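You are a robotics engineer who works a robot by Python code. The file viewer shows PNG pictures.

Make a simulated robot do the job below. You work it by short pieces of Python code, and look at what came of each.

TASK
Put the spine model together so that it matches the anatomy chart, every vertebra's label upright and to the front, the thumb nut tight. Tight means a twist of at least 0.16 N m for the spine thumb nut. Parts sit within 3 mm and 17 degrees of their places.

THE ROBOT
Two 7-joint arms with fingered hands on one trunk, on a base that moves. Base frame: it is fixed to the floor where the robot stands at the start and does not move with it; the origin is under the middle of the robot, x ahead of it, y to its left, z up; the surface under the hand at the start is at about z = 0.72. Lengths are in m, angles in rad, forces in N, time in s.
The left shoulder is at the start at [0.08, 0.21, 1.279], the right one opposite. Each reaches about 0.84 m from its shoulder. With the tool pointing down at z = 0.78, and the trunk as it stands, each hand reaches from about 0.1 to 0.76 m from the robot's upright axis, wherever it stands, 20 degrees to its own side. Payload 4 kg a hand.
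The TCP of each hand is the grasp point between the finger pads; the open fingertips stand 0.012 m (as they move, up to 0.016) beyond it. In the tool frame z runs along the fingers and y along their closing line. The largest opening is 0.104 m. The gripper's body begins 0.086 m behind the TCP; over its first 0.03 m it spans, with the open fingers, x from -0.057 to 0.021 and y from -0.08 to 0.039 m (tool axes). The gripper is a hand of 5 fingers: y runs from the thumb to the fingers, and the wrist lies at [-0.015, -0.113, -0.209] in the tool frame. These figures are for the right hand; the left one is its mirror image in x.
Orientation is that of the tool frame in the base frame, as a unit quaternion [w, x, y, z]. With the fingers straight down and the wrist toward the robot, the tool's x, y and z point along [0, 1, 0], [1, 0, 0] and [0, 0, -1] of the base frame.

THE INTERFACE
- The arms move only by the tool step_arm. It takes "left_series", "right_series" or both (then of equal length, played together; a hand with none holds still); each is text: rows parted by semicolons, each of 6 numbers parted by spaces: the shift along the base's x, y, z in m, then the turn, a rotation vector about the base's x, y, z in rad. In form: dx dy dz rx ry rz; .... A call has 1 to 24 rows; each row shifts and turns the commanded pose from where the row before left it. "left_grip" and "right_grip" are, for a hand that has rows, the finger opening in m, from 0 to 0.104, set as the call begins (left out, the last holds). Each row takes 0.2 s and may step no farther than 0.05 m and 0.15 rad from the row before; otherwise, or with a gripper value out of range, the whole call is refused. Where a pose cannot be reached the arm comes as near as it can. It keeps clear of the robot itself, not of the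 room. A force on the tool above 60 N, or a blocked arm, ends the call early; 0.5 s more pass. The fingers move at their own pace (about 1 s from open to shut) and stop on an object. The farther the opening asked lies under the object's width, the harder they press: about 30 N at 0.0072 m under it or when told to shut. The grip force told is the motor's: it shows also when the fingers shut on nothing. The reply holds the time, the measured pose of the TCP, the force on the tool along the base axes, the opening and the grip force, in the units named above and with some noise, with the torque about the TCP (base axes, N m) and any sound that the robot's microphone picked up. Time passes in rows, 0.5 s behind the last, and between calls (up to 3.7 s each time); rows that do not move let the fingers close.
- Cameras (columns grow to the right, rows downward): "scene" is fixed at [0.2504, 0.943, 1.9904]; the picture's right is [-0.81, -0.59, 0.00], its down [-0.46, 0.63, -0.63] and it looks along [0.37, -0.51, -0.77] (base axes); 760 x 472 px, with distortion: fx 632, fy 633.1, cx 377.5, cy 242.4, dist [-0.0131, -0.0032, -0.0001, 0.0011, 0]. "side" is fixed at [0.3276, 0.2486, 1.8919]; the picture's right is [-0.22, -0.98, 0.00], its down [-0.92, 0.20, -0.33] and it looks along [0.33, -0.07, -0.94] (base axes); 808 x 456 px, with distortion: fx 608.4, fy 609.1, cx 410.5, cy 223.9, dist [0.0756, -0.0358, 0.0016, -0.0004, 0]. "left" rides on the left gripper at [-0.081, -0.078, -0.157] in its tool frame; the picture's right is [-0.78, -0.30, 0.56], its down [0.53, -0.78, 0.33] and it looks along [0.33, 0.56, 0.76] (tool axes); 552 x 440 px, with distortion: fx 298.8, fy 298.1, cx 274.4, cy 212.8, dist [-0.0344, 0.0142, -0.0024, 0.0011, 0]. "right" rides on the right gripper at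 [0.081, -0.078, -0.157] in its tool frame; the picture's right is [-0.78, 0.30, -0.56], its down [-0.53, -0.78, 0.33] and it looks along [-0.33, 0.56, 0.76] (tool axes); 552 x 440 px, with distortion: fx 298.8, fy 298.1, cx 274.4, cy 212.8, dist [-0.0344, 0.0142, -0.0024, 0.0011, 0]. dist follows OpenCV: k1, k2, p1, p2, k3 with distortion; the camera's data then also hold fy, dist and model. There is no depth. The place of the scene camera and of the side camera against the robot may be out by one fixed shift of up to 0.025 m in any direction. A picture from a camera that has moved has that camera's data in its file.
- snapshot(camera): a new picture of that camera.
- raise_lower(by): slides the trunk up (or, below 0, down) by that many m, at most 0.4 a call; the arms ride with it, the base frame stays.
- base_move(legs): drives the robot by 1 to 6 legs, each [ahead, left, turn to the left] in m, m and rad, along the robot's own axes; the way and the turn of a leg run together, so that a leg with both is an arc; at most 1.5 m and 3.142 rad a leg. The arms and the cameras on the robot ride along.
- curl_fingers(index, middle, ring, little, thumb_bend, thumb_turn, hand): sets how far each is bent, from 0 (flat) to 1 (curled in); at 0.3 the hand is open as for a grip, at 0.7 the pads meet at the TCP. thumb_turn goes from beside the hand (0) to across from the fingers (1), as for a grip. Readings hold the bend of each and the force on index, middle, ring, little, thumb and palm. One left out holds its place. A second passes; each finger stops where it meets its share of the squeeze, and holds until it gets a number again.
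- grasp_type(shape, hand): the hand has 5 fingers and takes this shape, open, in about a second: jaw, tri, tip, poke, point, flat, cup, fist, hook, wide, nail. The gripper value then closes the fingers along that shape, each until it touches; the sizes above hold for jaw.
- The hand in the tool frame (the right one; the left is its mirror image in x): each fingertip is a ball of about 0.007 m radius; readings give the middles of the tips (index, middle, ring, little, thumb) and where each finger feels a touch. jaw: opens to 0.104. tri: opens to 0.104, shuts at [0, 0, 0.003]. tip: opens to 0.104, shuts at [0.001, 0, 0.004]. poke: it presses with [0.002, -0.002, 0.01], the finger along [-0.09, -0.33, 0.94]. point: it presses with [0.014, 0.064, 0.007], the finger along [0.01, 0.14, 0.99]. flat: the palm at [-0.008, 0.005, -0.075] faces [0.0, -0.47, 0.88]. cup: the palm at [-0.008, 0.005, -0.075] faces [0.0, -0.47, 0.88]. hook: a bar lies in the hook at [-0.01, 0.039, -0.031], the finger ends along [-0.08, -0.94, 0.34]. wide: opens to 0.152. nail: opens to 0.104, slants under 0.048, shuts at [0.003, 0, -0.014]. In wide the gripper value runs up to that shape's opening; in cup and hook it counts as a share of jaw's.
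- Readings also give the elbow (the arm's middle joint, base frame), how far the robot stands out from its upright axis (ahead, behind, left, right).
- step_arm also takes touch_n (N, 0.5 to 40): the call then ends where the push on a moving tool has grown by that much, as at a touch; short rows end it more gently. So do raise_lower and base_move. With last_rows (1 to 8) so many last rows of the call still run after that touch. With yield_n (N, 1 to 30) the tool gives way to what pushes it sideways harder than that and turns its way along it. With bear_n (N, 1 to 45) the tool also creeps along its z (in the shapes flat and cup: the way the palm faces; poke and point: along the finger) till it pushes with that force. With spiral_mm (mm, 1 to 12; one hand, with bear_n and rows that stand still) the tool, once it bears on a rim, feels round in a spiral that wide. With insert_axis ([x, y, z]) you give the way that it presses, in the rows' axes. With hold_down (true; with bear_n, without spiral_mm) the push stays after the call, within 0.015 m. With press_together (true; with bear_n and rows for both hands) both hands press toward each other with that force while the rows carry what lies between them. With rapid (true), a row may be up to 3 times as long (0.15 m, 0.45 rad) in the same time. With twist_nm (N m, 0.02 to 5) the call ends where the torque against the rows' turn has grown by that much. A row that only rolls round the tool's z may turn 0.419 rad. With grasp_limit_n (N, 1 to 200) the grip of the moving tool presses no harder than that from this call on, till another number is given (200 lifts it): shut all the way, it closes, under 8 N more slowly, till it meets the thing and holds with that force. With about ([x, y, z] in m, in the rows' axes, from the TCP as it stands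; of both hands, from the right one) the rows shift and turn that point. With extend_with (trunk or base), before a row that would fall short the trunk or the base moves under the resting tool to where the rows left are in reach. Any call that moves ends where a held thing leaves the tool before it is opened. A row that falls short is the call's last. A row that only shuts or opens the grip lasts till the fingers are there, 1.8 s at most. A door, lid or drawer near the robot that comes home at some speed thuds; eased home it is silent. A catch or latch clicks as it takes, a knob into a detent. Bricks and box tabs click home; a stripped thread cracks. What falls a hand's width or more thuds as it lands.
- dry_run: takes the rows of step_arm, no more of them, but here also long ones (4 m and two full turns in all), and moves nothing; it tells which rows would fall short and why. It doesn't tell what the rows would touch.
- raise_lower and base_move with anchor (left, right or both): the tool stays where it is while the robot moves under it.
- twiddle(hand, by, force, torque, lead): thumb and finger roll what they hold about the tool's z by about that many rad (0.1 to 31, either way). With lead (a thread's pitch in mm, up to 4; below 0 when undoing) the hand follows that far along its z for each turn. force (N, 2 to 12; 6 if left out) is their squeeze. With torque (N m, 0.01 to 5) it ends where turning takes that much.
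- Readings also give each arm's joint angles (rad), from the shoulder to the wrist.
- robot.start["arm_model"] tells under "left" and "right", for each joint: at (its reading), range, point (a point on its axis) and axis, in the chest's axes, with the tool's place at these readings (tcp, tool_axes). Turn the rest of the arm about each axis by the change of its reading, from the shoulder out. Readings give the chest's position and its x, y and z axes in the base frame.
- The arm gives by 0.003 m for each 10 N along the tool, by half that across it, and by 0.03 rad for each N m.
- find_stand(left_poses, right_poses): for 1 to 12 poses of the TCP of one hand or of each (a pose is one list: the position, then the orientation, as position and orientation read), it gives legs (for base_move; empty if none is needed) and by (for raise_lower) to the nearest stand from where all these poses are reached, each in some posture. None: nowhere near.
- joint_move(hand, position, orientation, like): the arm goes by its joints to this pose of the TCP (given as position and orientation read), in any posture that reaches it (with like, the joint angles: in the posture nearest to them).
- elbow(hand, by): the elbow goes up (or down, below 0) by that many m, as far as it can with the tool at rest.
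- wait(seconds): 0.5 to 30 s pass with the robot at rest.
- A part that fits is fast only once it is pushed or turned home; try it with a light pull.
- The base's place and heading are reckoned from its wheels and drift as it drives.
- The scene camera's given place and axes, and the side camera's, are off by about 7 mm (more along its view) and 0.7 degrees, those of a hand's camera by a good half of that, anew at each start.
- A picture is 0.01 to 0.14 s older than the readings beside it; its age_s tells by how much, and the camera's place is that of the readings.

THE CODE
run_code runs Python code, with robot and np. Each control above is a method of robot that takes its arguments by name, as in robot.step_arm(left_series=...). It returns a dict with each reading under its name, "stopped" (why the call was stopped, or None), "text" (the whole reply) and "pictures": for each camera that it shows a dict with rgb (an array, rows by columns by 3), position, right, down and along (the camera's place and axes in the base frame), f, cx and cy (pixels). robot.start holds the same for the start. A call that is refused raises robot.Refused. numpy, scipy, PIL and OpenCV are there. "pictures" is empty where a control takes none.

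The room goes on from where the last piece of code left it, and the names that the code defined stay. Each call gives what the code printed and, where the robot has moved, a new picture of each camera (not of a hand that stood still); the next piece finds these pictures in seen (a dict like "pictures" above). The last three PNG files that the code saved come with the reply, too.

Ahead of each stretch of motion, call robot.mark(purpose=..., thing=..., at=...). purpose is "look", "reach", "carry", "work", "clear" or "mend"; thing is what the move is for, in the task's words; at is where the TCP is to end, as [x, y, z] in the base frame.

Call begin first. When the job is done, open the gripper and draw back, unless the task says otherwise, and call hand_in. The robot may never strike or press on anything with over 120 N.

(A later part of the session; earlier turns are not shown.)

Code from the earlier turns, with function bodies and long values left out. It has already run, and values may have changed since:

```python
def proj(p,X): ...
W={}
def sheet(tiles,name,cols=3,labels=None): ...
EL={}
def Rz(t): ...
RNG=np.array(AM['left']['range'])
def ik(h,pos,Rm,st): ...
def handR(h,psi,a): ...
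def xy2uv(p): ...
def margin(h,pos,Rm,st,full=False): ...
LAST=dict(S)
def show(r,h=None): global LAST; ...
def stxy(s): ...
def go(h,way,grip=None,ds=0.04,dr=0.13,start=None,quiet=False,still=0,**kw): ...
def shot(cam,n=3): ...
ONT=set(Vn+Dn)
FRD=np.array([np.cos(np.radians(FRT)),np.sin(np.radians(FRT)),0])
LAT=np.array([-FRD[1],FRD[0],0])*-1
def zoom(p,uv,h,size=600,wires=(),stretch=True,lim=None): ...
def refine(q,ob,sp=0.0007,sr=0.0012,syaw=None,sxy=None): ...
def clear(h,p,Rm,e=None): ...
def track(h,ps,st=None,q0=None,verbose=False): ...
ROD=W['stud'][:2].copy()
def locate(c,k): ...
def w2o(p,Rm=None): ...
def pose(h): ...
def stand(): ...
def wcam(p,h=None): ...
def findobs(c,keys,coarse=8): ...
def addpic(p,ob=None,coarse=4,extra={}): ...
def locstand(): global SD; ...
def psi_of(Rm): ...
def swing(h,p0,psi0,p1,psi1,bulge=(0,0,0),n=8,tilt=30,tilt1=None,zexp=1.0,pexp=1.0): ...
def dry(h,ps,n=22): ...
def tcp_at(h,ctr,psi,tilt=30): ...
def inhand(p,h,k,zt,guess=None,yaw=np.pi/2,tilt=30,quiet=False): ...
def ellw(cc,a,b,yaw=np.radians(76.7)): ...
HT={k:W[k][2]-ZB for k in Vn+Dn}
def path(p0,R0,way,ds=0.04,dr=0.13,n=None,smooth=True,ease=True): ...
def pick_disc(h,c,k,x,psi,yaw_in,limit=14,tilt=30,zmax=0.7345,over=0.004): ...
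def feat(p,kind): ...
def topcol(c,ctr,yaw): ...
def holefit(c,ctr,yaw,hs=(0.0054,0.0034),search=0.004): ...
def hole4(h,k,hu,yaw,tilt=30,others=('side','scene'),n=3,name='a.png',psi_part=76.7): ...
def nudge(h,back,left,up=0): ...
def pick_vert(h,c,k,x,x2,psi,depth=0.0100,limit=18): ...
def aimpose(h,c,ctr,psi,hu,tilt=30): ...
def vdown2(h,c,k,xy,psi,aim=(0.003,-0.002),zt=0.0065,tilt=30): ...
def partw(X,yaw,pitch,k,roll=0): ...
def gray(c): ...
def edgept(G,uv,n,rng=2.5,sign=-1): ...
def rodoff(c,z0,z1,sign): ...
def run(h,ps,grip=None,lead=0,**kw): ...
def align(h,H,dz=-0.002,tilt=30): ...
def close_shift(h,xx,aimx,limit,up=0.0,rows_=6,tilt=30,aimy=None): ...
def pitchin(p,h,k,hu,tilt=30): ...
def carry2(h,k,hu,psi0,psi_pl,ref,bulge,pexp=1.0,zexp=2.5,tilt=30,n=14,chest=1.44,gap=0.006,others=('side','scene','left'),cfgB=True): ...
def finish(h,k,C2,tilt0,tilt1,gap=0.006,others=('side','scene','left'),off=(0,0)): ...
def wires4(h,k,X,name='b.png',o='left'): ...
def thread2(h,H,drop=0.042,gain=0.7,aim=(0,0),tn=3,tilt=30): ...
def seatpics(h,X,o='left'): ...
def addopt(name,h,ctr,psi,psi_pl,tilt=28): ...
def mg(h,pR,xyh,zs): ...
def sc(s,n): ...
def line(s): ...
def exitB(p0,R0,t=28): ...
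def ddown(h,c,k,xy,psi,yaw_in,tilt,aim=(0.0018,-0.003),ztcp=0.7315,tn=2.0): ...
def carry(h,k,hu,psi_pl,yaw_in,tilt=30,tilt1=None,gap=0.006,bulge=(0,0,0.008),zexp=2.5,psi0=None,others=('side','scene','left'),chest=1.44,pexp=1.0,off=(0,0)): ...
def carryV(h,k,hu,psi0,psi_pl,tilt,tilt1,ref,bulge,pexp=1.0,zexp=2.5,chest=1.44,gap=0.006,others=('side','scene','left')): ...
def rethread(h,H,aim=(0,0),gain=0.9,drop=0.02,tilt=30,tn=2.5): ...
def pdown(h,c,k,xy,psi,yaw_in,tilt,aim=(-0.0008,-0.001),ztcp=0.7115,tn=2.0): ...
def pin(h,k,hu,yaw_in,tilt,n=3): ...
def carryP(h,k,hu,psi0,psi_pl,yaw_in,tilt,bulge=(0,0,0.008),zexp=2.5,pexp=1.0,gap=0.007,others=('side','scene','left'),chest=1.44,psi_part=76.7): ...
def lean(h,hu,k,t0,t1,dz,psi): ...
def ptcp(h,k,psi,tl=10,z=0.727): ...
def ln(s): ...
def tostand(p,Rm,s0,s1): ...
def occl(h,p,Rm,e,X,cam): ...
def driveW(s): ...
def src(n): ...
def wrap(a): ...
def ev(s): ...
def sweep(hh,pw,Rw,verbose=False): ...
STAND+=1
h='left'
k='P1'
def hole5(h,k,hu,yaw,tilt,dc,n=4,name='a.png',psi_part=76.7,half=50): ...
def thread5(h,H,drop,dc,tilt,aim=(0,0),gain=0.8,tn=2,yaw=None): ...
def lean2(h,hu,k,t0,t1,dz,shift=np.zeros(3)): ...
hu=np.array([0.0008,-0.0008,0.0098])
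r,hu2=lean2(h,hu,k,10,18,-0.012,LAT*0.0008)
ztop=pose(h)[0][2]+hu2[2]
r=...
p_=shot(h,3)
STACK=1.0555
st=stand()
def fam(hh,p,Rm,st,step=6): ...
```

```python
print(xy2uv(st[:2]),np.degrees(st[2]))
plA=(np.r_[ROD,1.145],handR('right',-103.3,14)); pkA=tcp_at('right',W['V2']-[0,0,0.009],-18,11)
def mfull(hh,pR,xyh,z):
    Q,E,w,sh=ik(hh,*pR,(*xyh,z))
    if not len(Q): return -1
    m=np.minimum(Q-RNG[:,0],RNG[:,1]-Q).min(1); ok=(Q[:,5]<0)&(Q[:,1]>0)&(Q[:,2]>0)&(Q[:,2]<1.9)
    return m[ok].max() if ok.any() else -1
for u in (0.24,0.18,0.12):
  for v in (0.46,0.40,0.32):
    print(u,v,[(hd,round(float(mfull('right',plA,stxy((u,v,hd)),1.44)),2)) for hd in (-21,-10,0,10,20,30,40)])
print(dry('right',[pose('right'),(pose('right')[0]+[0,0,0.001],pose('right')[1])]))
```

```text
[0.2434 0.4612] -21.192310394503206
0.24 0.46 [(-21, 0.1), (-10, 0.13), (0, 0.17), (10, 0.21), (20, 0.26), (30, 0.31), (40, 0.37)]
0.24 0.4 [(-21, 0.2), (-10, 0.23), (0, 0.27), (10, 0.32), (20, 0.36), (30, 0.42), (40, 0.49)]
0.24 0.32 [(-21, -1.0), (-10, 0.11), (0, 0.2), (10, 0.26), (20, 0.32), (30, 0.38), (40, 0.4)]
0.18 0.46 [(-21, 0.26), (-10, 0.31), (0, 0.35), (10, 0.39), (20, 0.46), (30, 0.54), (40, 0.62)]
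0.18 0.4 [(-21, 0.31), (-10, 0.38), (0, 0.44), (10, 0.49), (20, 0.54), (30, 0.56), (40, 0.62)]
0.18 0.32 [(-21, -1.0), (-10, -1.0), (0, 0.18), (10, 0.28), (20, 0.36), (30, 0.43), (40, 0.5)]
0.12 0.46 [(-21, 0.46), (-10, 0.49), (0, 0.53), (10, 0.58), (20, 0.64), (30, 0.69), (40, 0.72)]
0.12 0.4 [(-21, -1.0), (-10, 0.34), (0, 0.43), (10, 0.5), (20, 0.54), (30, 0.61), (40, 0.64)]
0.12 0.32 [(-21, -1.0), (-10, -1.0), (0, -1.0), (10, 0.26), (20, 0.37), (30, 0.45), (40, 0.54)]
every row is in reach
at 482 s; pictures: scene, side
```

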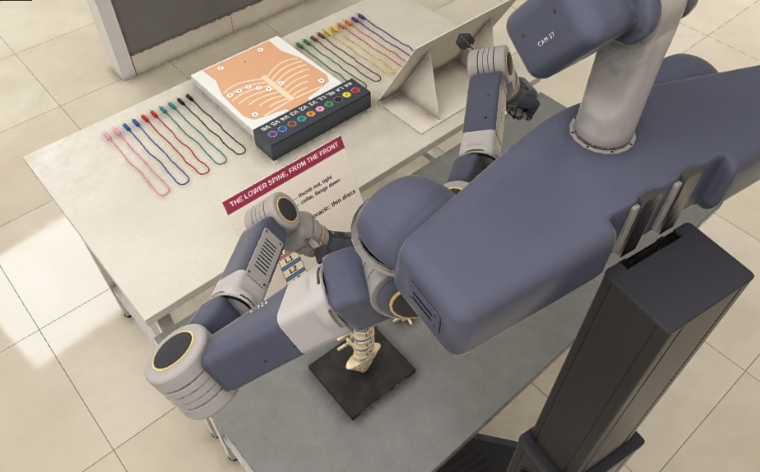

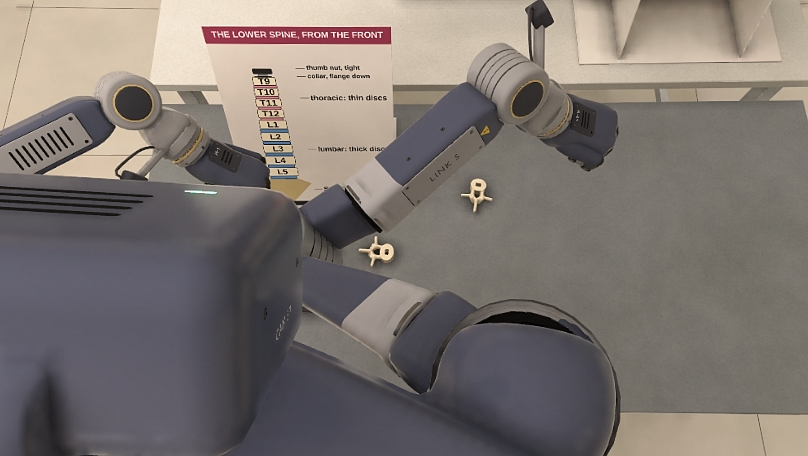

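```python
h='left'; p0,R0=pose(h); print(p0,psi_of(R0))
exL=[(p0+[0,0,0.012]-FRD*0.003,R0),(p0+[0,0,0.024]-FRD*0.02,R0),(p0+[0,0,0.03]-FRD*0.06+LAT*0.01,R0)]
PLk=np.array([0.95,0.66,st[3]-0.37])
swl=swing(h,exL[-1][0],psi_of(R0),PLk,-71,n=6,tilt=18,tilt1=10,bulge=(-0.02,0.03,0.02))
ps=path(p0,R0,exL+swl); print(track(h,ps[1:],verbose=True)); print(dry(h,ps))
sb=(st[0]-0.11*np.cos(st[2]),st[1]-0.11*np.sin(st[2]),st[2],st[3]); print(sb)
prb=tostand(*pose('right'),st,sb); pg,Rg=tcp_at('right',W['V2'],-18,11)
for zc in (st[3],1.36):
    sb2=(*sb[:3],zc); hov=pg+[0,0,0.035]; 
    ps=path(prb[0],prb[1],swing('right',prb[0],psi_of(prb[1]),hov+[0,0,st[3]-zc],-18,n=8,tilt=12,tilt1=11,zexp=0.7,bulge=(0,-0.03,0))); print(zc,len(ps),track('right',ps[1:],st=sb,verbose=zc!=st[3]))
qq=track('right',ps[1:],st=sb)[1]
pa=pg+[0,0,0.08]; pb=np.r_[ROD,1.146]
for b in [(0,0,0.008),(0.0,-0.04,0.008)]:
    ps=path(pa,Rg,swing('right',pa,-18,pb,-103.3,n=12,zexp=2.7,bulge=b,tilt=11,tilt1=14,pexp=1.1)); print(track('right',ps[1:],st=(*sb[:3],1.44),q0=qq,verbose=b[1]!=0))
```

```text
[0.6802 0.4153 1.047 ] -107.30291210315006
[0.685 0.414 1.056] [ 1.17  1.15 -1.86  1.78  1.79 -1.18 -0.88] [0.67 0.77 1.29] [0.01  0.207 0.336]
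[0.704 0.412 1.068] [ 1.13  1.17 -1.8   1.73  1.83 -1.22 -0.89] [0.68 0.77 1.3 ] [0.029 0.2   0.348]
[0.735 0.42  1.076] [ 1.1   1.2  -1.74  1.64  1.88 -1.29 -0.95] [0.69 0.76 1.3 ] [0.044 0.184 0.356]
[0.756 0.446 1.08 ] [ 1.17  1.2  -1.72  1.61  1.9  -1.32 -0.99] [0.67 0.78 1.31] [0.056 0.175 0.359]
[0.772 0.48  1.081] [ 1.27  1.21 -1.7   1.58  1.9  -1.34 -1.03] [0.65 0.79 1.31] [0.077 0.168 0.361]
[0.792 0.513 1.081] [ 1.34  1.22 -1.68  1.53  1.91 -1.37 -1.08] [0.64 0.8  1.31] [0.109 0.159 0.361]
[0.814 0.543 1.079] [ 1.38  1.22 -1.66  1.45  1.92 -1.38 -1.13] [0.63 0.81 1.31] [0.146 0.153 0.358]
[0.839 0.572 1.074] [ 1.39  1.22 -1.64  1.35  1.93 -1.39 -1.19] [0.62 0.81 1.31] [0.184 0.151 0.354]
[0.866 0.598 1.068] [ 1.38  1.22 -1.61  1.22  1.94 -1.39 -1.24] [0.63 0.81 1.31] [0.224 0.146 0.347]
[0.894 0.622 1.059] [ 1.34  1.22 -1.58  1.08  1.95 -1.39 -1.29] [0.64 0.8  1.31] [0.263 0.145 0.339]
[0.924 0.643 1.049] [ 1.28  1.22 -1.55  0.91  1.96 -1.38 -1.35] [0.65 0.79 1.31] [0.302 0.15  0.329]
[0.942 0.655 1.043] [ 1.23  1.22 -1.53  0.79  1.97 -1.37 -1.39] [0.66 0.79 1.31] [0.326 0.158 0.323]
[0.95 0.66 1.04] [ 1.2   1.22 -1.52  0.74  1.98 -1.37 -1.4 ] [0.67 0.78 1.31] [0.335 0.161 0.32 ]
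('margin 0.48 jump 0.17', array([ 1.2 ,  1.22, -1.52,  0.74,  1.98, -1.37, -1.4 ]), 'rod,chart,table', array([0.01 , 0.145, 0.32 ]))
every row is in reach
(np.float64(0.24044560447930674), np.float64(0.4325940419084732), np.float64(-0.36987559248869933), 1.4098)
1.4098 17 ('margin 0.62 jump 0.15', array([-1.  ,  0.39,  1.2 ,  0.8 , -0.03, -0.36, -0.26]), 'rod,chart,table', array([0.11 , 0.064, 0.058]))
[ 0.57  -0.016  1.133] [-1.    1.08  1.47  1.82 -1.45 -1.19  0.89] [0.44 0.38 1.27] [0.219 0.361 0.413]
[ 0.58  -0.014  1.122] [-1.01  1.06  1.5   1.81 -1.39 -1.14  0.83] [0.44 0.38 1.26] [0.219 0.349 0.402]
[ 0.596 -0.01   1.105] [-1.02  1.03  1.54  1.79 -1.29 -1.08  0.72] [0.43 0.38 1.26] [0.218 0.332 0.385]
[ 0.61  -0.002  1.087] [-1.03  1.    1.58  1.76 -1.19 -1.02  0.61] [0.43 0.38 1.25] [0.217 0.315 0.367]
[0.624 0.008 1.069] [-1.05  0.98  1.61  1.73 -1.08 -0.96  0.5 ] [0.42 0.38 1.24] [0.217 0.298 0.349]
[0.637 0.021 1.05 ] [-1.07  0.95  1.65  1.7  -0.98 -0.91  0.38] [0.41 0.38 1.24] [0.217 0.28  0.33 ]
[0.649 0.038 1.03 ] [-1.11  0.87  1.65  1.67 -0.85 -0.91  0.3 ] [0.4  0.38 1.22] [0.217 0.262 0.31 ]
[0.659 0.057 1.01 ] [-1.14  0.79  1.64  1.63 -0.73 -0.9   0.23] [0.38 0.37 1.2 ] [0.22  0.241 0.29 ]
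[0.668 0.078 0.988] [-1.18  0.71  1.63  1.58 -0.62 -0.88  0.17] [0.36 0.37 1.18] [0.22  0.211 0.268]
[0.675 0.102 0.965] [-1.22  0.64  1.62  1.53 -0.51 -0.85  0.11] [0.34 0.36 1.17] [0.196 0.182 0.245]
[0.68  0.127 0.941] [-1.26  0.57  1.6   1.47 -0.41 -0.82  0.06] [0.32 0.35 1.16] [0.174 0.154 0.221]
[0.684 0.153 0.914] [-1.29  0.5   1.56  1.39 -0.31 -0.77  0.01] [0.31 0.33 1.15] [0.154 0.129 0.194]
[0.685 0.178 0.885] [-1.3   0.43  1.49  1.29 -0.22 -0.7  -0.03] [0.3  0.32 1.14] [0.136 0.109 0.165]
[0.686 0.2   0.854] [-1.27  0.41  1.46  1.17 -0.15 -0.62 -0.12] [0.3  0.31 1.13] [0.121 0.094 0.134]
[0.686 0.213 0.835] [-1.24  0.4   1.41  1.09 -0.11 -0.56 -0.18] [0.3  0.31 1.13] [0.113 0.088 0.115]
[0.686 0.219 0.827] [-1.22  0.4   1.39  1.05 -0.09 -0.54 -0.21] [0.3  0.31 1.13] [0.11  0.085 0.107]
1.36 17 ('margin 0.57 jump 0.13', array([-1.22,  0.4 ,  1.39,  1.05, -0.09, -0.54, -0.21]), 'rod,chart,table', array([0.11 , 0.085, 0.107]))
('margin 0.30 jump 0.21', array([-1.48,  1.25,  1.29,  0.84, -1.82, -1.7 ,  2.15]), 'rod,chart,table', array([0.023, 0.087, 0.113]))
[0.687 0.219 0.834] [-1.15  0.42  1.39  0.94 -0.09 -0.45 -0.25] [0.31 0.31 1.16] [0.108 0.087 0.114]
[0.69  0.221 0.86 ] [-1.24  0.44  1.44  1.05 -0.18 -0.52 -0.13] [0.3  0.32 1.17] [0.102 0.096 0.14 ]
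[0.694 0.224 0.899] [-1.35  0.51  1.55  1.2  -0.3  -0.61 -0.05] [0.3  0.34 1.18] [0.094 0.11  0.179]
[0.699 0.228 0.938] [-1.41  0.59  1.6   1.32 -0.43 -0.69  0.05] [0.31 0.36 1.19] [0.084 0.124 0.218]
[0.703 0.232 0.977] [-1.44  0.68  1.61  1.42 -0.58 -0.76  0.17] [0.31 0.38 1.21] [0.078 0.139 0.257]
[0.707 0.239 1.016] [-1.47  0.77  1.6   1.49 -0.76 -0.82  0.3 ] [0.32 0.4  1.23] [0.085 0.155 0.296]
[0.709 0.248 1.052] [-1.49  0.88  1.57  1.53 -0.96 -0.88  0.48] [0.32 0.42 1.25] [0.102 0.172 0.332]
[0.711 0.259 1.083] [-1.51  0.93  1.49  1.54 -1.15 -0.97  0.7 ] [0.32 0.43 1.26] [0.108 0.19  0.363]
[0.71  0.274 1.108] [-1.52  0.98  1.42  1.51 -1.31 -1.07  0.91] [0.32 0.44 1.27] [0.091 0.207 0.388]
[0.708 0.291 1.125] [-1.52  0.98  1.3   1.46 -1.4  -1.22  1.13] [0.32 0.44 1.27] [0.073 0.224 0.405]
[0.704 0.311 1.137] [-1.52  1.02  1.25  1.38 -1.5  -1.33  1.32] [0.32 0.45 1.28] [0.056 0.241 0.417]
[0.698 0.334 1.144] [-1.52  1.05  1.2   1.28 -1.58 -1.44  1.52] [0.33 0.45 1.29] [0.039 0.257 0.423]
[0.692 0.361 1.147] [-1.5   1.09  1.16  1.16 -1.63 -1.56  1.72] [0.33 0.45 1.29] [0.025 0.274 0.427]
[0.684 0.39  1.147] [-1.49  1.16  1.19  1.   -1.71 -1.65  1.94] [0.34 0.46 1.31] [0.024 0.292 0.427]
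[0.679 0.409 1.146] [-1.49  1.24  1.3   0.89 -1.82 -1.67  2.09] [0.34 0.47 1.34] [0.032 0.302 0.426]
[0.677 0.417 1.146] [-1.48  1.28  1.36  0.84 -1.88 -1.68  2.16] [0.35 0.47 1.35] [0.037 0.305 0.426]
('margin 0.33 jump 0.22', array([-1.48,  1.28,  1.36,  0.84, -1.88, -1.68,  2.16]), 'rod,chart,table', array([0.024, 0.087, 0.114]))
at 482 s; pictures: scene, side
```

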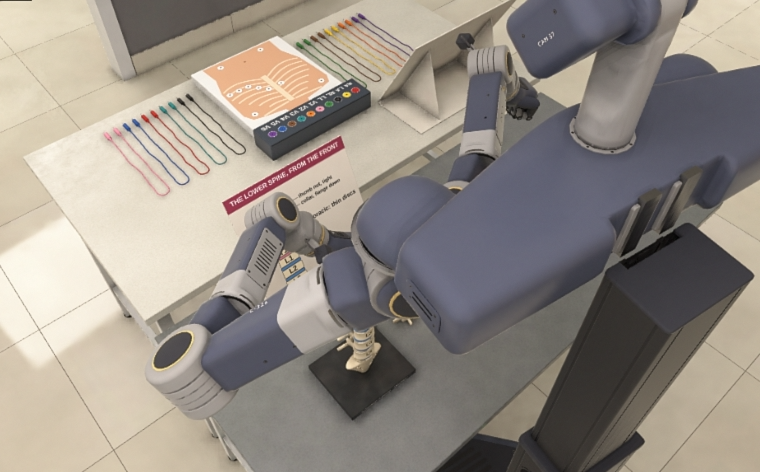

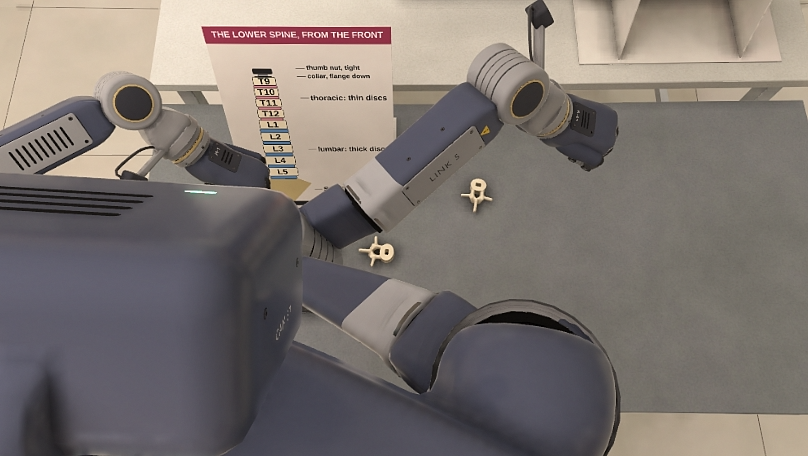

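```python
for s in [(0.13,0.475,-21),(0.16,0.44,0),(0.17,0.42,10),(0.18,0.42,15),(0.18,0.40,20),(0.2,0.44,20)]:
    xyh=stxy(s); Q,E,w,sh=ik('right',*plA,(*xyh,1.44)); m=np.minimum(Q-RNG[:,0],RNG[:,1]-Q).min(1); ok=(Q[:,5]<0)&(Q[:,1]>0)&(Q[:,2]>0)&(Q[:,2]<1.7); j=np.where(ok,m,-1).argmax()
    print(s,np.round(xyh,3),'m %.2f'%m[j],Q[j].round(2),'elbow rel',(Rz(-xyh[2])@(E[j]-[xyh[0],xyh[1],1.44])).round(3),'pick',[round(float(margin('right',*pkA,(*xyh,z))),2) for z in (1.25,1.3,1.35,1.41)])
```

```text
(0.13, 0.475, -21) [ 0.236  0.432 -0.367] m 0.40 [-1.47  1.42  1.68  0.82 -2.2  -1.55  2.23] elbow rel [ 0.088  0.087 -0.043] pick [1.05, 0.86, 0.62, 0.2]
(0.16, 0.44, 0) [0.257 0.391 0.   ] m 0.41 [-1.46  1.38  1.65  1.15 -2.1  -1.59  2.22] elbow rel [ 0.092  0.085 -0.054] pick [0.95, 1.0, 0.96, 0.64]
(0.17, 0.42, 10) [0.262 0.37  0.175] m 0.41 [-1.42  1.38  1.67  1.26 -2.08 -1.6   2.24] elbow rel [ 0.105  0.085 -0.054] pick [0.84, 0.87, 0.93, 0.74]
(0.18, 0.42, 15) [0.272 0.367 0.262] m 0.42 [-1.42  1.38  1.68  1.37 -2.07 -1.59  2.22] elbow rel [ 0.103  0.085 -0.055] pick [0.74, 0.78, 0.84, 0.8]
(0.18, 0.4, 20) [0.267 0.348 0.349] m 0.40 [-1.36  1.38  1.68  1.37 -2.06 -1.61  2.25] elbow rel [ 0.12   0.083 -0.055] pick [0.71, 0.75, 0.82, 0.81]
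(0.2, 0.44, 20) [0.296 0.382 0.349] m 0.38 [-1.49  1.33  1.67  1.57 -2.   -1.6   2.16] elbow rel [ 0.082  0.082 -0.071] pick [0.6, 0.65, 0.73, 0.84]
at 482 s; pictures: none, as the robot has not moved
```

```python
robot.mark(purpose='clear',thing='pink disc',at=[float(v) for v in w2o(PLk)])
r=run('left',path(p0,R0,exL,ds=0.015,ease=False),grip=0.043,lead=2)
if not r['stopped']:
    r=go('left',swing('left',pose('left')[0],psi_of(R0),PLk,-71,n=6,tilt=18,tilt1=10,bulge=(-0.02,0.03,0.02)))
st=stand()
for s in [(0.13,0.475,-21),(0.16,0.44,0),(0.18,0.40,20)]:
    xyh=stxy(s); sN=(*xyh,1.44)
    prb=tostand(*pose('right'),st,sN); pg,Rg=tcp_at('right',W['V2'],-18,11)
    w1=swing('right',prb[0],psi_of(prb[1]),pg+[0,0,0.08],-18,n=6,tilt=12,tilt1=11,zexp=0.7,bulge=(0,-0.03,0))
    w2=swing('right',pg+[0,0,0.08],-18,np.r_[ROD,1.146],-103.3,n=12,zexp=2.7,bulge=(0,-0.02,0.008),tilt=11,tilt1=14,pexp=1.1)
    ps=[pose('right')]+[(lambda a:(a[0]+[0,0,st[3]-1.44],a[1]))(tostand(p,Rm,sN,st)) for p,Rm in w1+w2+[(np.r_[ROD,1.105],w2[-1][1])]]
    print(s,dry('right',ps))
```

```text
t 484.8 stopped: None | base [0.3418, 0.3924, -0.361] chest z 1.4096
  left [0.7408, 0.4151, 1.0776] [-0.023, 0.977, -0.144, -0.153] F [0.2, 1.0, -0.6] T [0.0, -0.01, 0.0] w 0.0431 g 0.1 ff [0.0, 0.1, 0.0, 0.0, 0.1, 0.1] q [1.073, 1.185, -1.712, 1.618, 1.878, -1.304, -0.942]
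t 487.5 stopped: None | base [0.3418, 0.3924, -0.361] chest z 1.4103
  left [0.9441, 0.6646, 1.0395] [0.014, 0.982, 0.168, -0.087] F [0.7, 0.1, 1.1] T [0.0, -0.02, -0.04] w 0.0431 g 0.0 ff [0.0, 0.1, 0.0, 0.0, 0.0, 0.1] q [1.225, 1.216, -1.529, 0.766, 1.97, -1.367, -1.395]
(0.13, 0.475, -21) every row is in reach
(0.16, 0.44, 0) every row is in reach
(0.18, 0.4, 20) every row is in reach
at 488 s; pictures: scene, left, side
```

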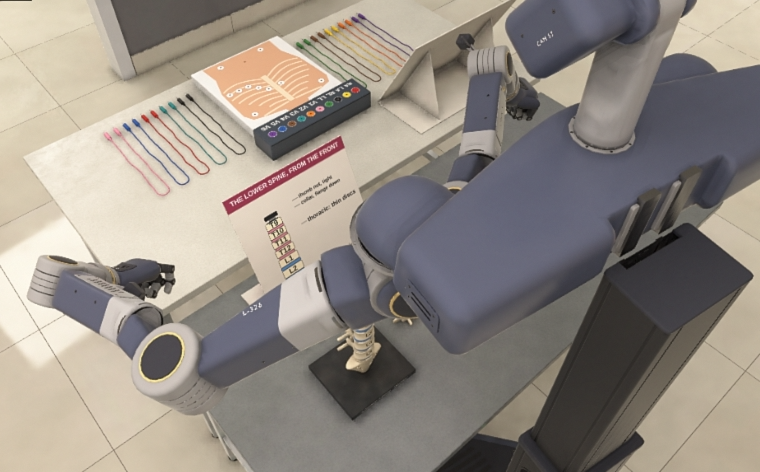

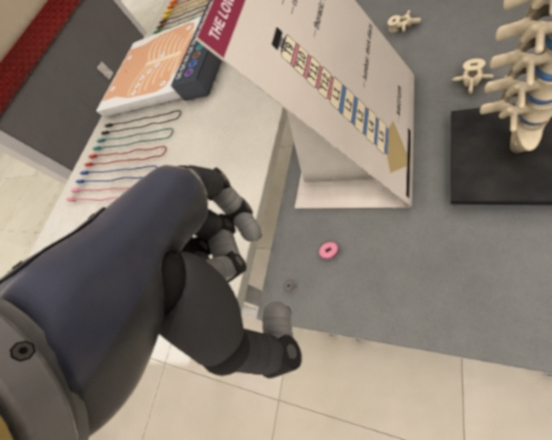

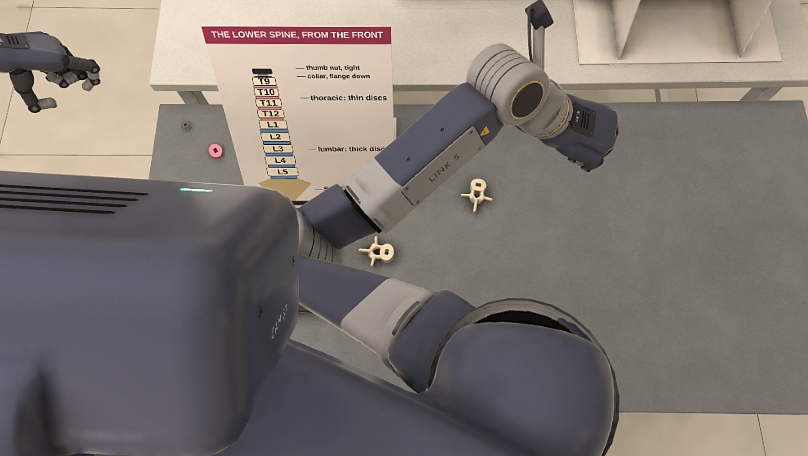

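```python
for back in (0,0.04):
  for tl1 in (10,14):
    sN=(st[0]-back*np.cos(st[2]),st[1]-back*np.sin(st[2]),st[2],1.44)
    prb=tostand(*pose('right'),st,sN); pg,Rg=tcp_at('right',W['V2'],-18,11)
    w1=swing('right',prb[0],psi_of(prb[1]),pg+[0,0,0.08],-18,n=6,tilt=12,tilt1=11,zexp=0.7,bulge=(0,-0.03,0))
    w2=swing('right',pg+[0,0,0.08],-18,np.r_[ROD,1.146],-103.3,n=12,zexp=2.7,bulge=(0,-0.02,0.008),tilt=11,tilt1=tl1,pexp=1.1)
    ps=[pose('right')]+[(lambda a:(a[0]+[0,0,st[3]-1.44],a[1]))(tostand(p,Rm,sN,st)) for p,Rm in w1+w2+[(np.r_[ROD,1.105],w2[-1][1]),(np.r_[ROD,1.135]+FRD*0.04,w2[-1][1])]]
    print(back,tl1,dry('right',ps)); print(track('right',w1+w2,st=sN))
```

```text
0 10 every row is in reach
('margin 0.04 jump 0.54', array([-1.64,  1.75,  2.3 ,  1.08,  0.39,  1.4 , -0.65]), 'rod,chart,table', array([0.025, 0.083, 0.103]))
0 14 right hand would fall short: row 20 (row 20: the arm would meet the robot's body; short by 0.007 m and 0.0 rad; the last pose is in reach with the trunk moved by -0.05 m; with extend_with the robot looks for a place from which the rows are in reach)
('margin 0.03 jump 0.54', array([-1.65,  1.78,  2.37,  1.11,  0.29,  1.34, -0.55]), 'rod,chart,table', array([0.025, 0.083, 0.103]))
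0.04 10 every row is in reach
('margin 0.16 jump 0.69', array([-1.59,  1.65,  2.12,  1.  , -2.58, -1.45,  2.36]), 'rod,chart,table', array([0.025, 0.083, 0.103]))
0.04 14 every row is in reach
('margin 0.04 jump 0.56', array([-1.59,  1.71,  2.25,  1.04,  0.4 ,  1.37, -0.66]), 'rod,chart,table', array([0.025, 0.083, 0.103]))
at 488 s; pictures: scene, side
```

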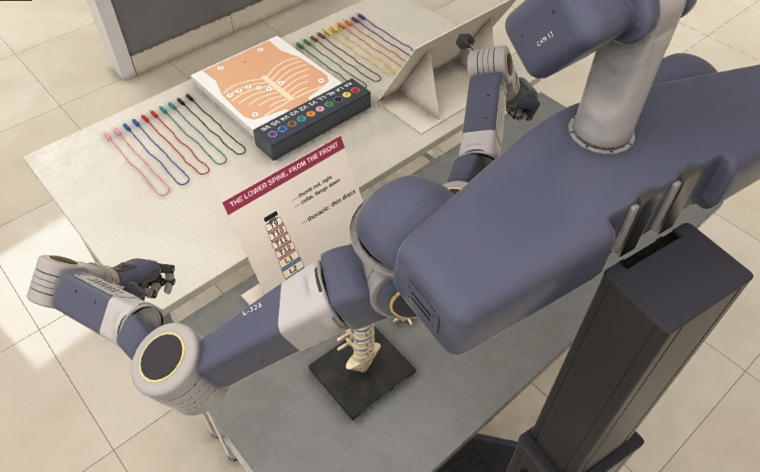

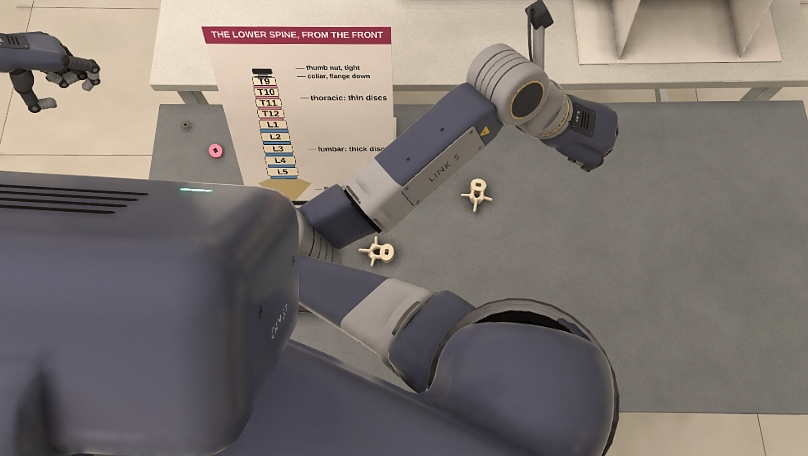

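```python
h='right'; k='V2'; TL=11; psi=-18.0
pg,Rg=tcp_at(h,W[k],psi,TL); S_LEFT=stand()
robot.mark(purpose='reach',thing='vertebra T10',at=[float(v) for v in w2o(pg)])
r=robot.base_move(legs=[[-0.10,0,0]]); show(r); STAND+=1
pl=shot('left',4); pr=shot('right',4)
print(addpic(pl,coarse=10)); print(addpic(pr,coarse=10)); c=locstand(); st=stand(); print(st)
p0,R0=pose(h); ZC=1.35; hov=pg+[0,0,0.034+st[3]-ZC]
ps=path(p0,R0,swing(h,p0,psi_of(R0),hov,psi,n=8,tilt=12,tilt1=TL,zexp=0.7,bulge=(0,-0.03,0))); print(len(ps),track(h,ps[1:])); print(dry(h,ps))
print(margin(h,pg-[0,0,0.01],Rg,(*st[:3],ZC),True))
```

```text
t 489.3 stopped: None | base [0.2433, 0.4254, -0.355] chest z 1.4101
  left [0.8456, 0.7045, 1.0397] [0.013, 0.981, 0.172, -0.084] F [0.4, -0.6, -0.3] T [-0.04, 0.0, 0.03] w 0.0431 g 0.1 ff [0.0, 0.1, 0.0, 0.1, 0.0, 0.0] q [1.22, 1.218, -1.527, 0.759, 1.97, -1.367, -1.396]
  right [0.5735, -0.0165, 1.1398] [0.02, 0.979, -0.176, 0.101] F [-0.6, -0.2, -0.4] T [-0.03, 0.01, 0.0] w 0.0552 g 0.0 ff [0.0, 0.0, 0.0, 0.0, 0.0, 0.0] q [-1.005, 1.059, 1.445, 1.827, -1.461, -1.232, 0.925]
{'V4': (array([349.6112,  27.0884]), 0.3), 'P2': (array([277.0431, 236.9963]), 0.3)}
{'V4': (array([ 32.1946, 346.2947]), 0.3)}
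drift [-0.0002 -0.0023 -0.0102] last pic [ 0.0003  0.0002  0.0001  0.0004 -0.0007  0.0001] ['V4'] rms 0.28
(np.float64(0.2432088606477649), np.float64(0.42747554749000727), np.float64(-0.3651803845059545), 1.4101)
17 ('margin 0.52 jump 0.13', array([-1.29,  0.4 ,  1.44,  1.11, -0.1 , -0.57, -0.18]), 'rod,chart,table', array([0.11 , 0.089, 0.117]))
every row is in reach
(np.float64(0.6472476827148119), array([ 0.389 ,  0.6499, -1.8629,  0.8972, -0.0489, -0.4814,  1.6617]), array([0.3645, 0.0617, 1.1146]))
at 489 s; pictures: scene, right, left, side
```

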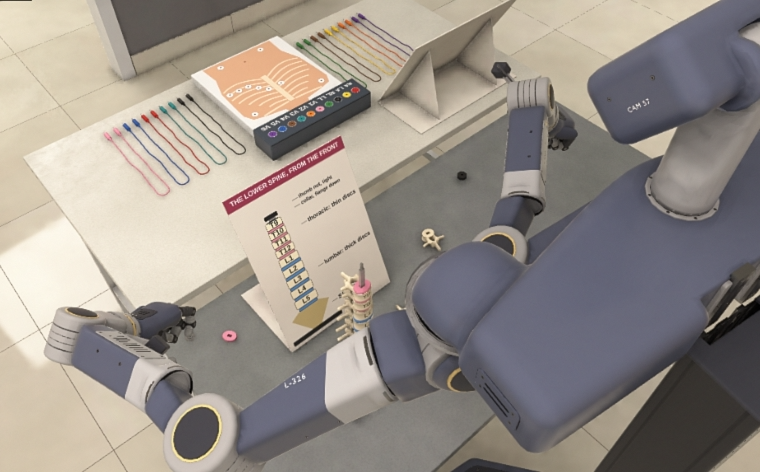

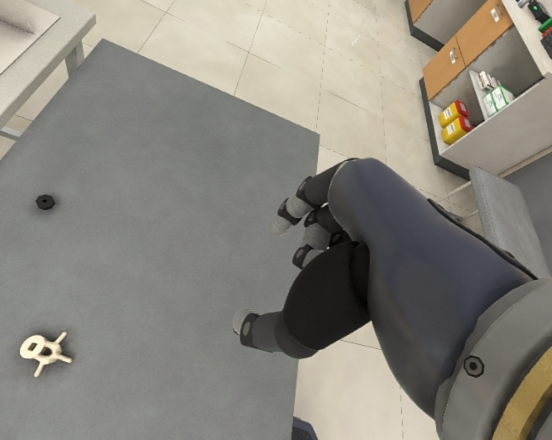

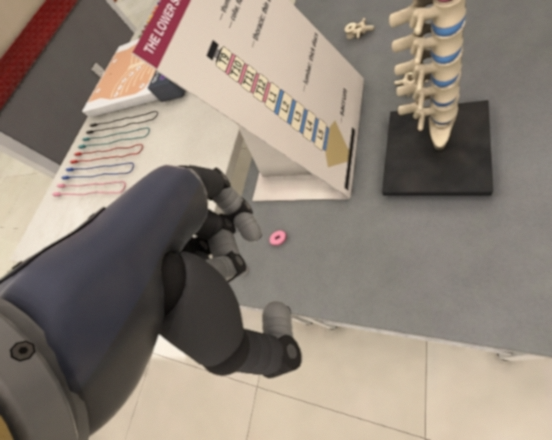

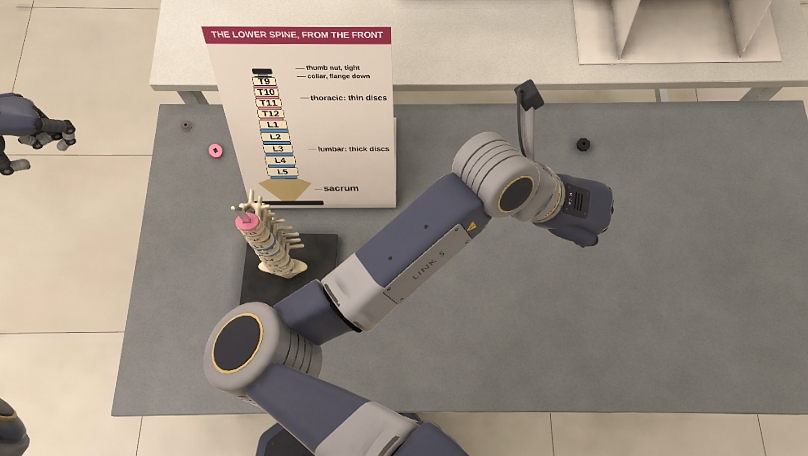

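```python
r=run(h,ps,grip=0.052)
if not r['stopped']:
    r=robot.raise_lower(by=float(ZC-LAST['chest position'][2])); show(r,h)
    p_=shot(h,4); c=wcam(p_); ob=findobs(c,ONT,6); c,d=refine(c,ob); print(d,list(ob))
    x,x2=locate(c,k)
    sheet([zoom(c,proj(c,W[k])[0],60,wires=[ellw([x2[0],x2[1],W[k][2]],EL[k][2],EL[k][3],x2[4])])],'a.png',1)
```

```text
t 493.6 stopped: None | base [0.2436, 0.4252, -0.355] chest z 1.4115
  right [0.6886, 0.2229, 0.8336] [-0.059, 0.802, 0.59, 0.075] F [-0.2, -0.4, 0.5] T [0.0, 0.02, 0.0] w 0.053 g 0.1 ff [0.0, 0.1, 0.0, 0.0, 0.0, 0.0] q [-1.286, 0.4, 1.447, 1.098, -0.096, -0.564, -0.195]
t 494.9 stopped: None | base [0.2436, 0.4252, -0.355] chest z 1.3489
  right [0.6893, 0.2236, 0.7728] [-0.059, 0.802, 0.59, 0.075] F [0.7, 0.9, 0.7] T [-0.02, -0.03, -0.01] w 0.053 g 0.0 ff [0.0, 0.0, 0.1, 0.0, 0.0, 0.1] q [-1.288, 0.398, 1.445, 1.103, -0.098, -0.565, -0.188]
[ 0.0013 -0.0001  0.0003 -0.0001 -0.0006  0.0002] ['V2']
V2 hole (0.6828 0.2200) 11.3 x 7.5 yaw -18.6 | ell (0.6826 0.2202) 34.5 x 28.2 yaw -20.9 map [0.6829 0.22   0.739 ]
at 495 s; pictures: scene, right, left, side, a.png
```

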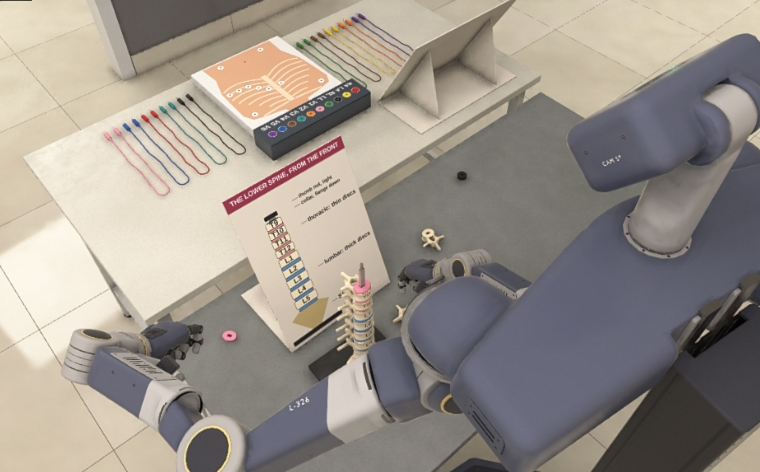

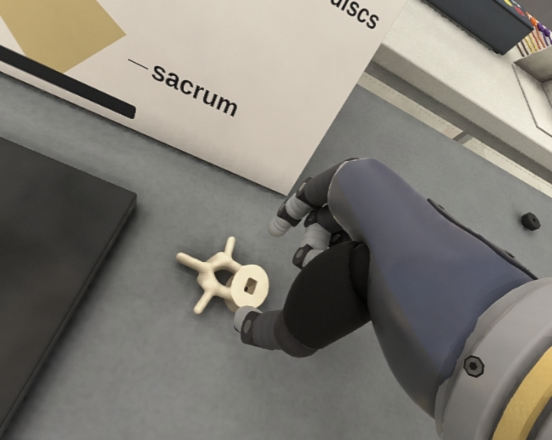

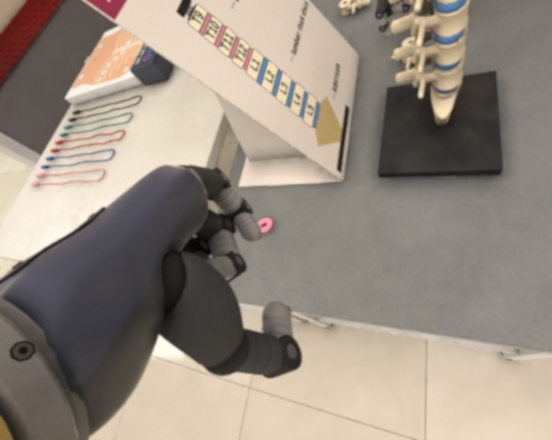

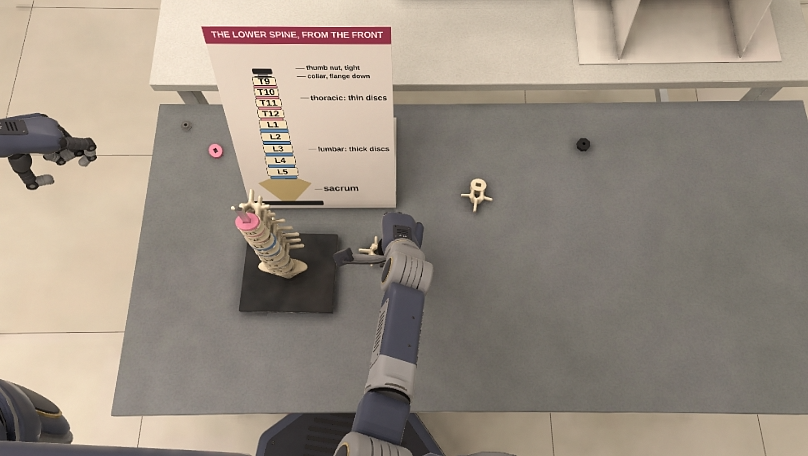

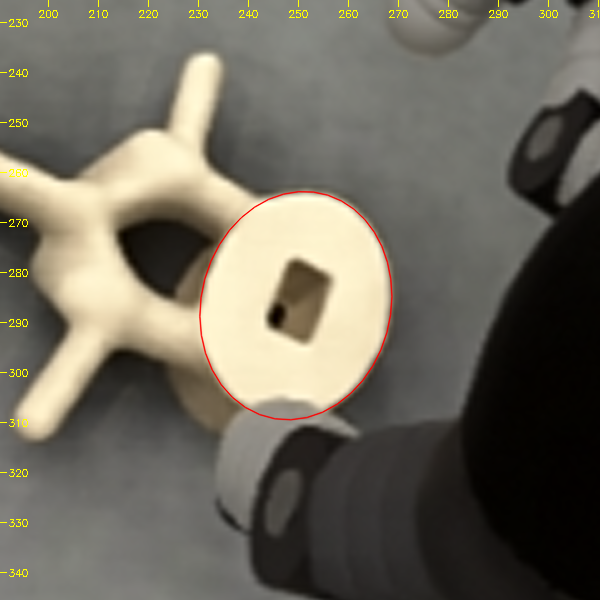

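```python
psi=-19.0
r,p_,xx,zt=vdown2(h,c,k,(x[:2]+x2[:2])/2,psi,aim=(0.0017,-0.002),zt=0.006,tilt=TL)
ref=pitchin(p_,h,k,np.r_[xx[:2],zt],TL); print(zt,ref,r[h+'_fingertips'])
sheet([zoom(p_,(270,270),60)],'a.png',1)
```

```text
t 497.1 stopped: None | base [0.2436, 0.4252, -0.355] chest z 1.3489
  right [0.6857, 0.2189, 0.7346] [-0.056, 0.807, 0.583, 0.079] F [0.4, 1.3, -0.5] T [-0.01, -0.01, 0.02] w 0.053 g 0.1 ff [0.0, 0.0, 0.1, 0.1, 0.1, 0.0] q [-1.183, 0.384, 1.388, 0.932, -0.047, -0.417, -0.241]
target [0.6829 0.2181 0.733 ] at [0.6835 0.2165 0.7346]
in hand: hole (-0.0009 -0.0015) 11.5 x 7.6 yaw 89.8 | ell (-0.0011 -0.0017) 34.9 x 28.4 yaw 88.7 (34.7 x 28.7)
0.00438148172186148 [ 2.4  3.4  1.8  2.   0.9  1.  -0.9  0.3 -0.4  0.2  0.1] [[-0.0002, 0.0333, 0.0043], [-0.0081, -0.0037, -0.047], [-0.0244, -0.007, -0.0565], [-0.0359, -0.0081, -0.0627], [0.0001, -0.0339, 0.0019]]
at 497 s; pictures: scene, right, side, a.png
```

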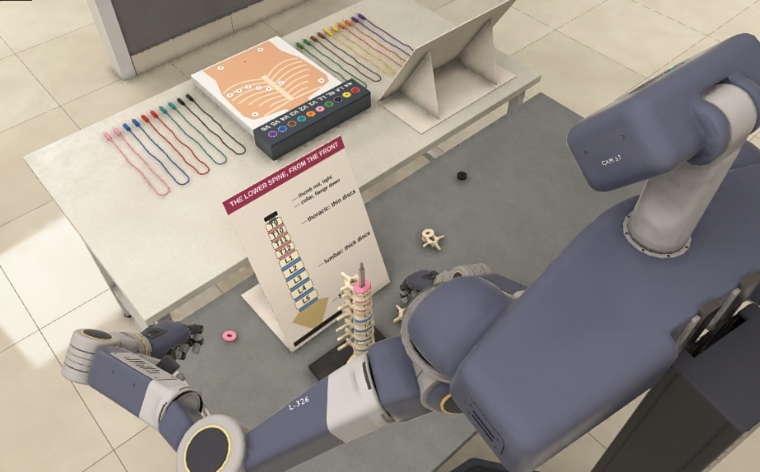

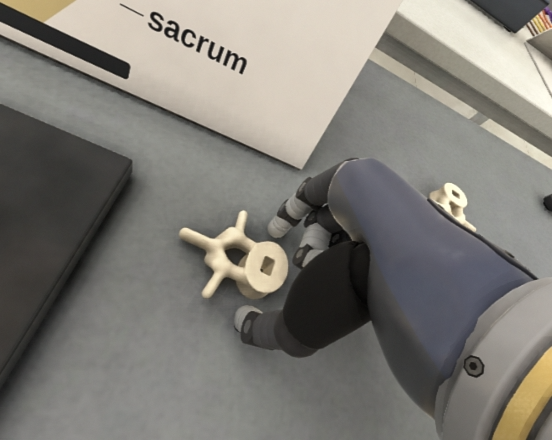

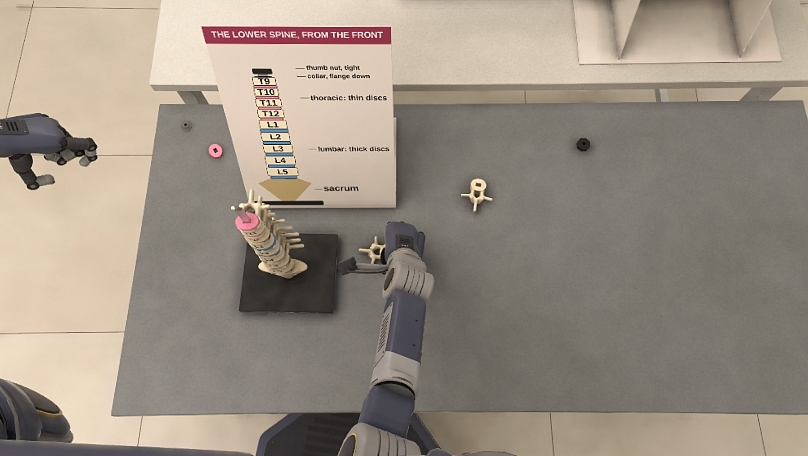

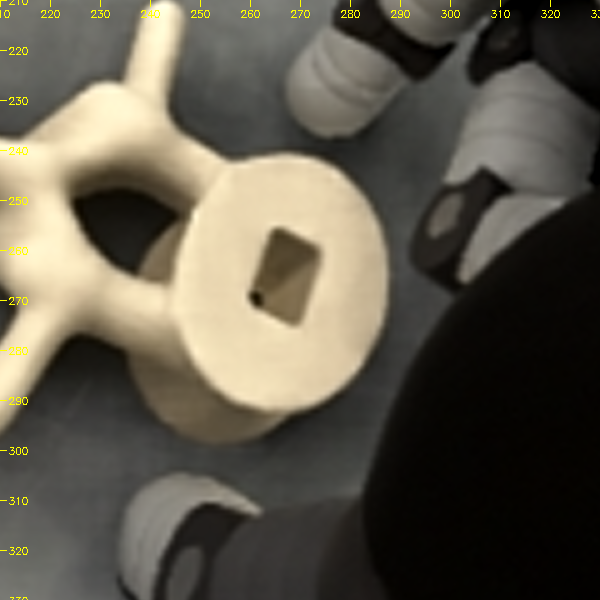

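```python
r=close_shift(h,xx,0.0014,7,up=-0.0018,rows_=7,tilt=TL)
zt=W[k][2]-pose(h)[0][2]; p_=shot(h,2); xa,xb=inhand(p_,h,k,zt,tilt=TL); x0=(xa+xb)/2; ref0=pitchin(p_,h,k,np.r_[x0[:2],zt],TL); print(zt,ref0)
robot.mark(purpose='carry',thing='vertebra T10',at=[float(v) for v in w2o([ROD[0],ROD[1],1.07])])
r=robot.raise_lower(by=0.02); show(r,h)
p2=shot(h,3); xa,xb=inhand(p2,h,k,zt,tilt=TL); xx=(xa+xb)/2; hu=np.r_[xx[:2],zt]; print(pitchin(p2,h,k,hu,TL))
sheet([zoom(p_,(265,270),45),zoom(p2,(265,270),45)],'a.png',2)
```

```text
t 499.2 stopped: None | base [0.2436, 0.4252, -0.355] chest z 1.349
  right [0.6854, 0.218, 0.7329] [-0.057, 0.807, 0.583, 0.079] F [-1.0, 0.8, 5.3] T [0.06, 0.15, -0.01] w 0.0282 g 6.9 ff [5.7, 0.0, 0.0, 0.1, 11.1, 0.0] q [-1.164, 0.387, 1.379, 0.923, -0.047, -0.419, -0.25]
   right_touch [[0.0024, 0.0114, 0.0046], None, None, None, [-0.0024, -0.0269, 0.0066]]
in hand: hole (-0.0039 -0.0055) 11.6 x 7.6 yaw 88.7 | ell (-0.0040 -0.0057) 34.7 x 28.5 yaw 86.2 (34.7 x 28.7)
0.006081481721861515 [-0.9  2.1  2.9  2.2  2.3  3.5 -0.7 -0.1 -0.4 -0.3 -0.8]
t 500.1 stopped: None | base [0.2436, 0.4252, -0.355] chest z 1.3686
  right [0.685, 0.2178, 0.7493] [-0.056, 0.807, 0.582, 0.08] F [0.7, 0.2, -0.3] T [-0.01, 0.01, -0.01] w 0.0277 g 3.2 ff [3.6, 0.0, 0.1, 0.0, 3.9, 0.0] q [-1.166, 0.391, 1.389, 0.913, -0.037, -0.405, -0.271]
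   right_touch [[0.0017, 0.0118, 0.0037], None, None, None, [0.0013, -0.0207, 0.0029]]
in hand: hole (-0.0044 -0.0041) 11.4 x 7.6 yaw 89.9 | ell (-0.0044 -0.0044) 34.3 x 28.6 yaw 84.6 (34.7 x 28.7)
[-1.4 -0.8  1.9  2.8  3.2  3.7 -1.4 -1.  -1.  -1.  -1.2]
at 500 s; pictures: scene, right, left, side, a.png
```

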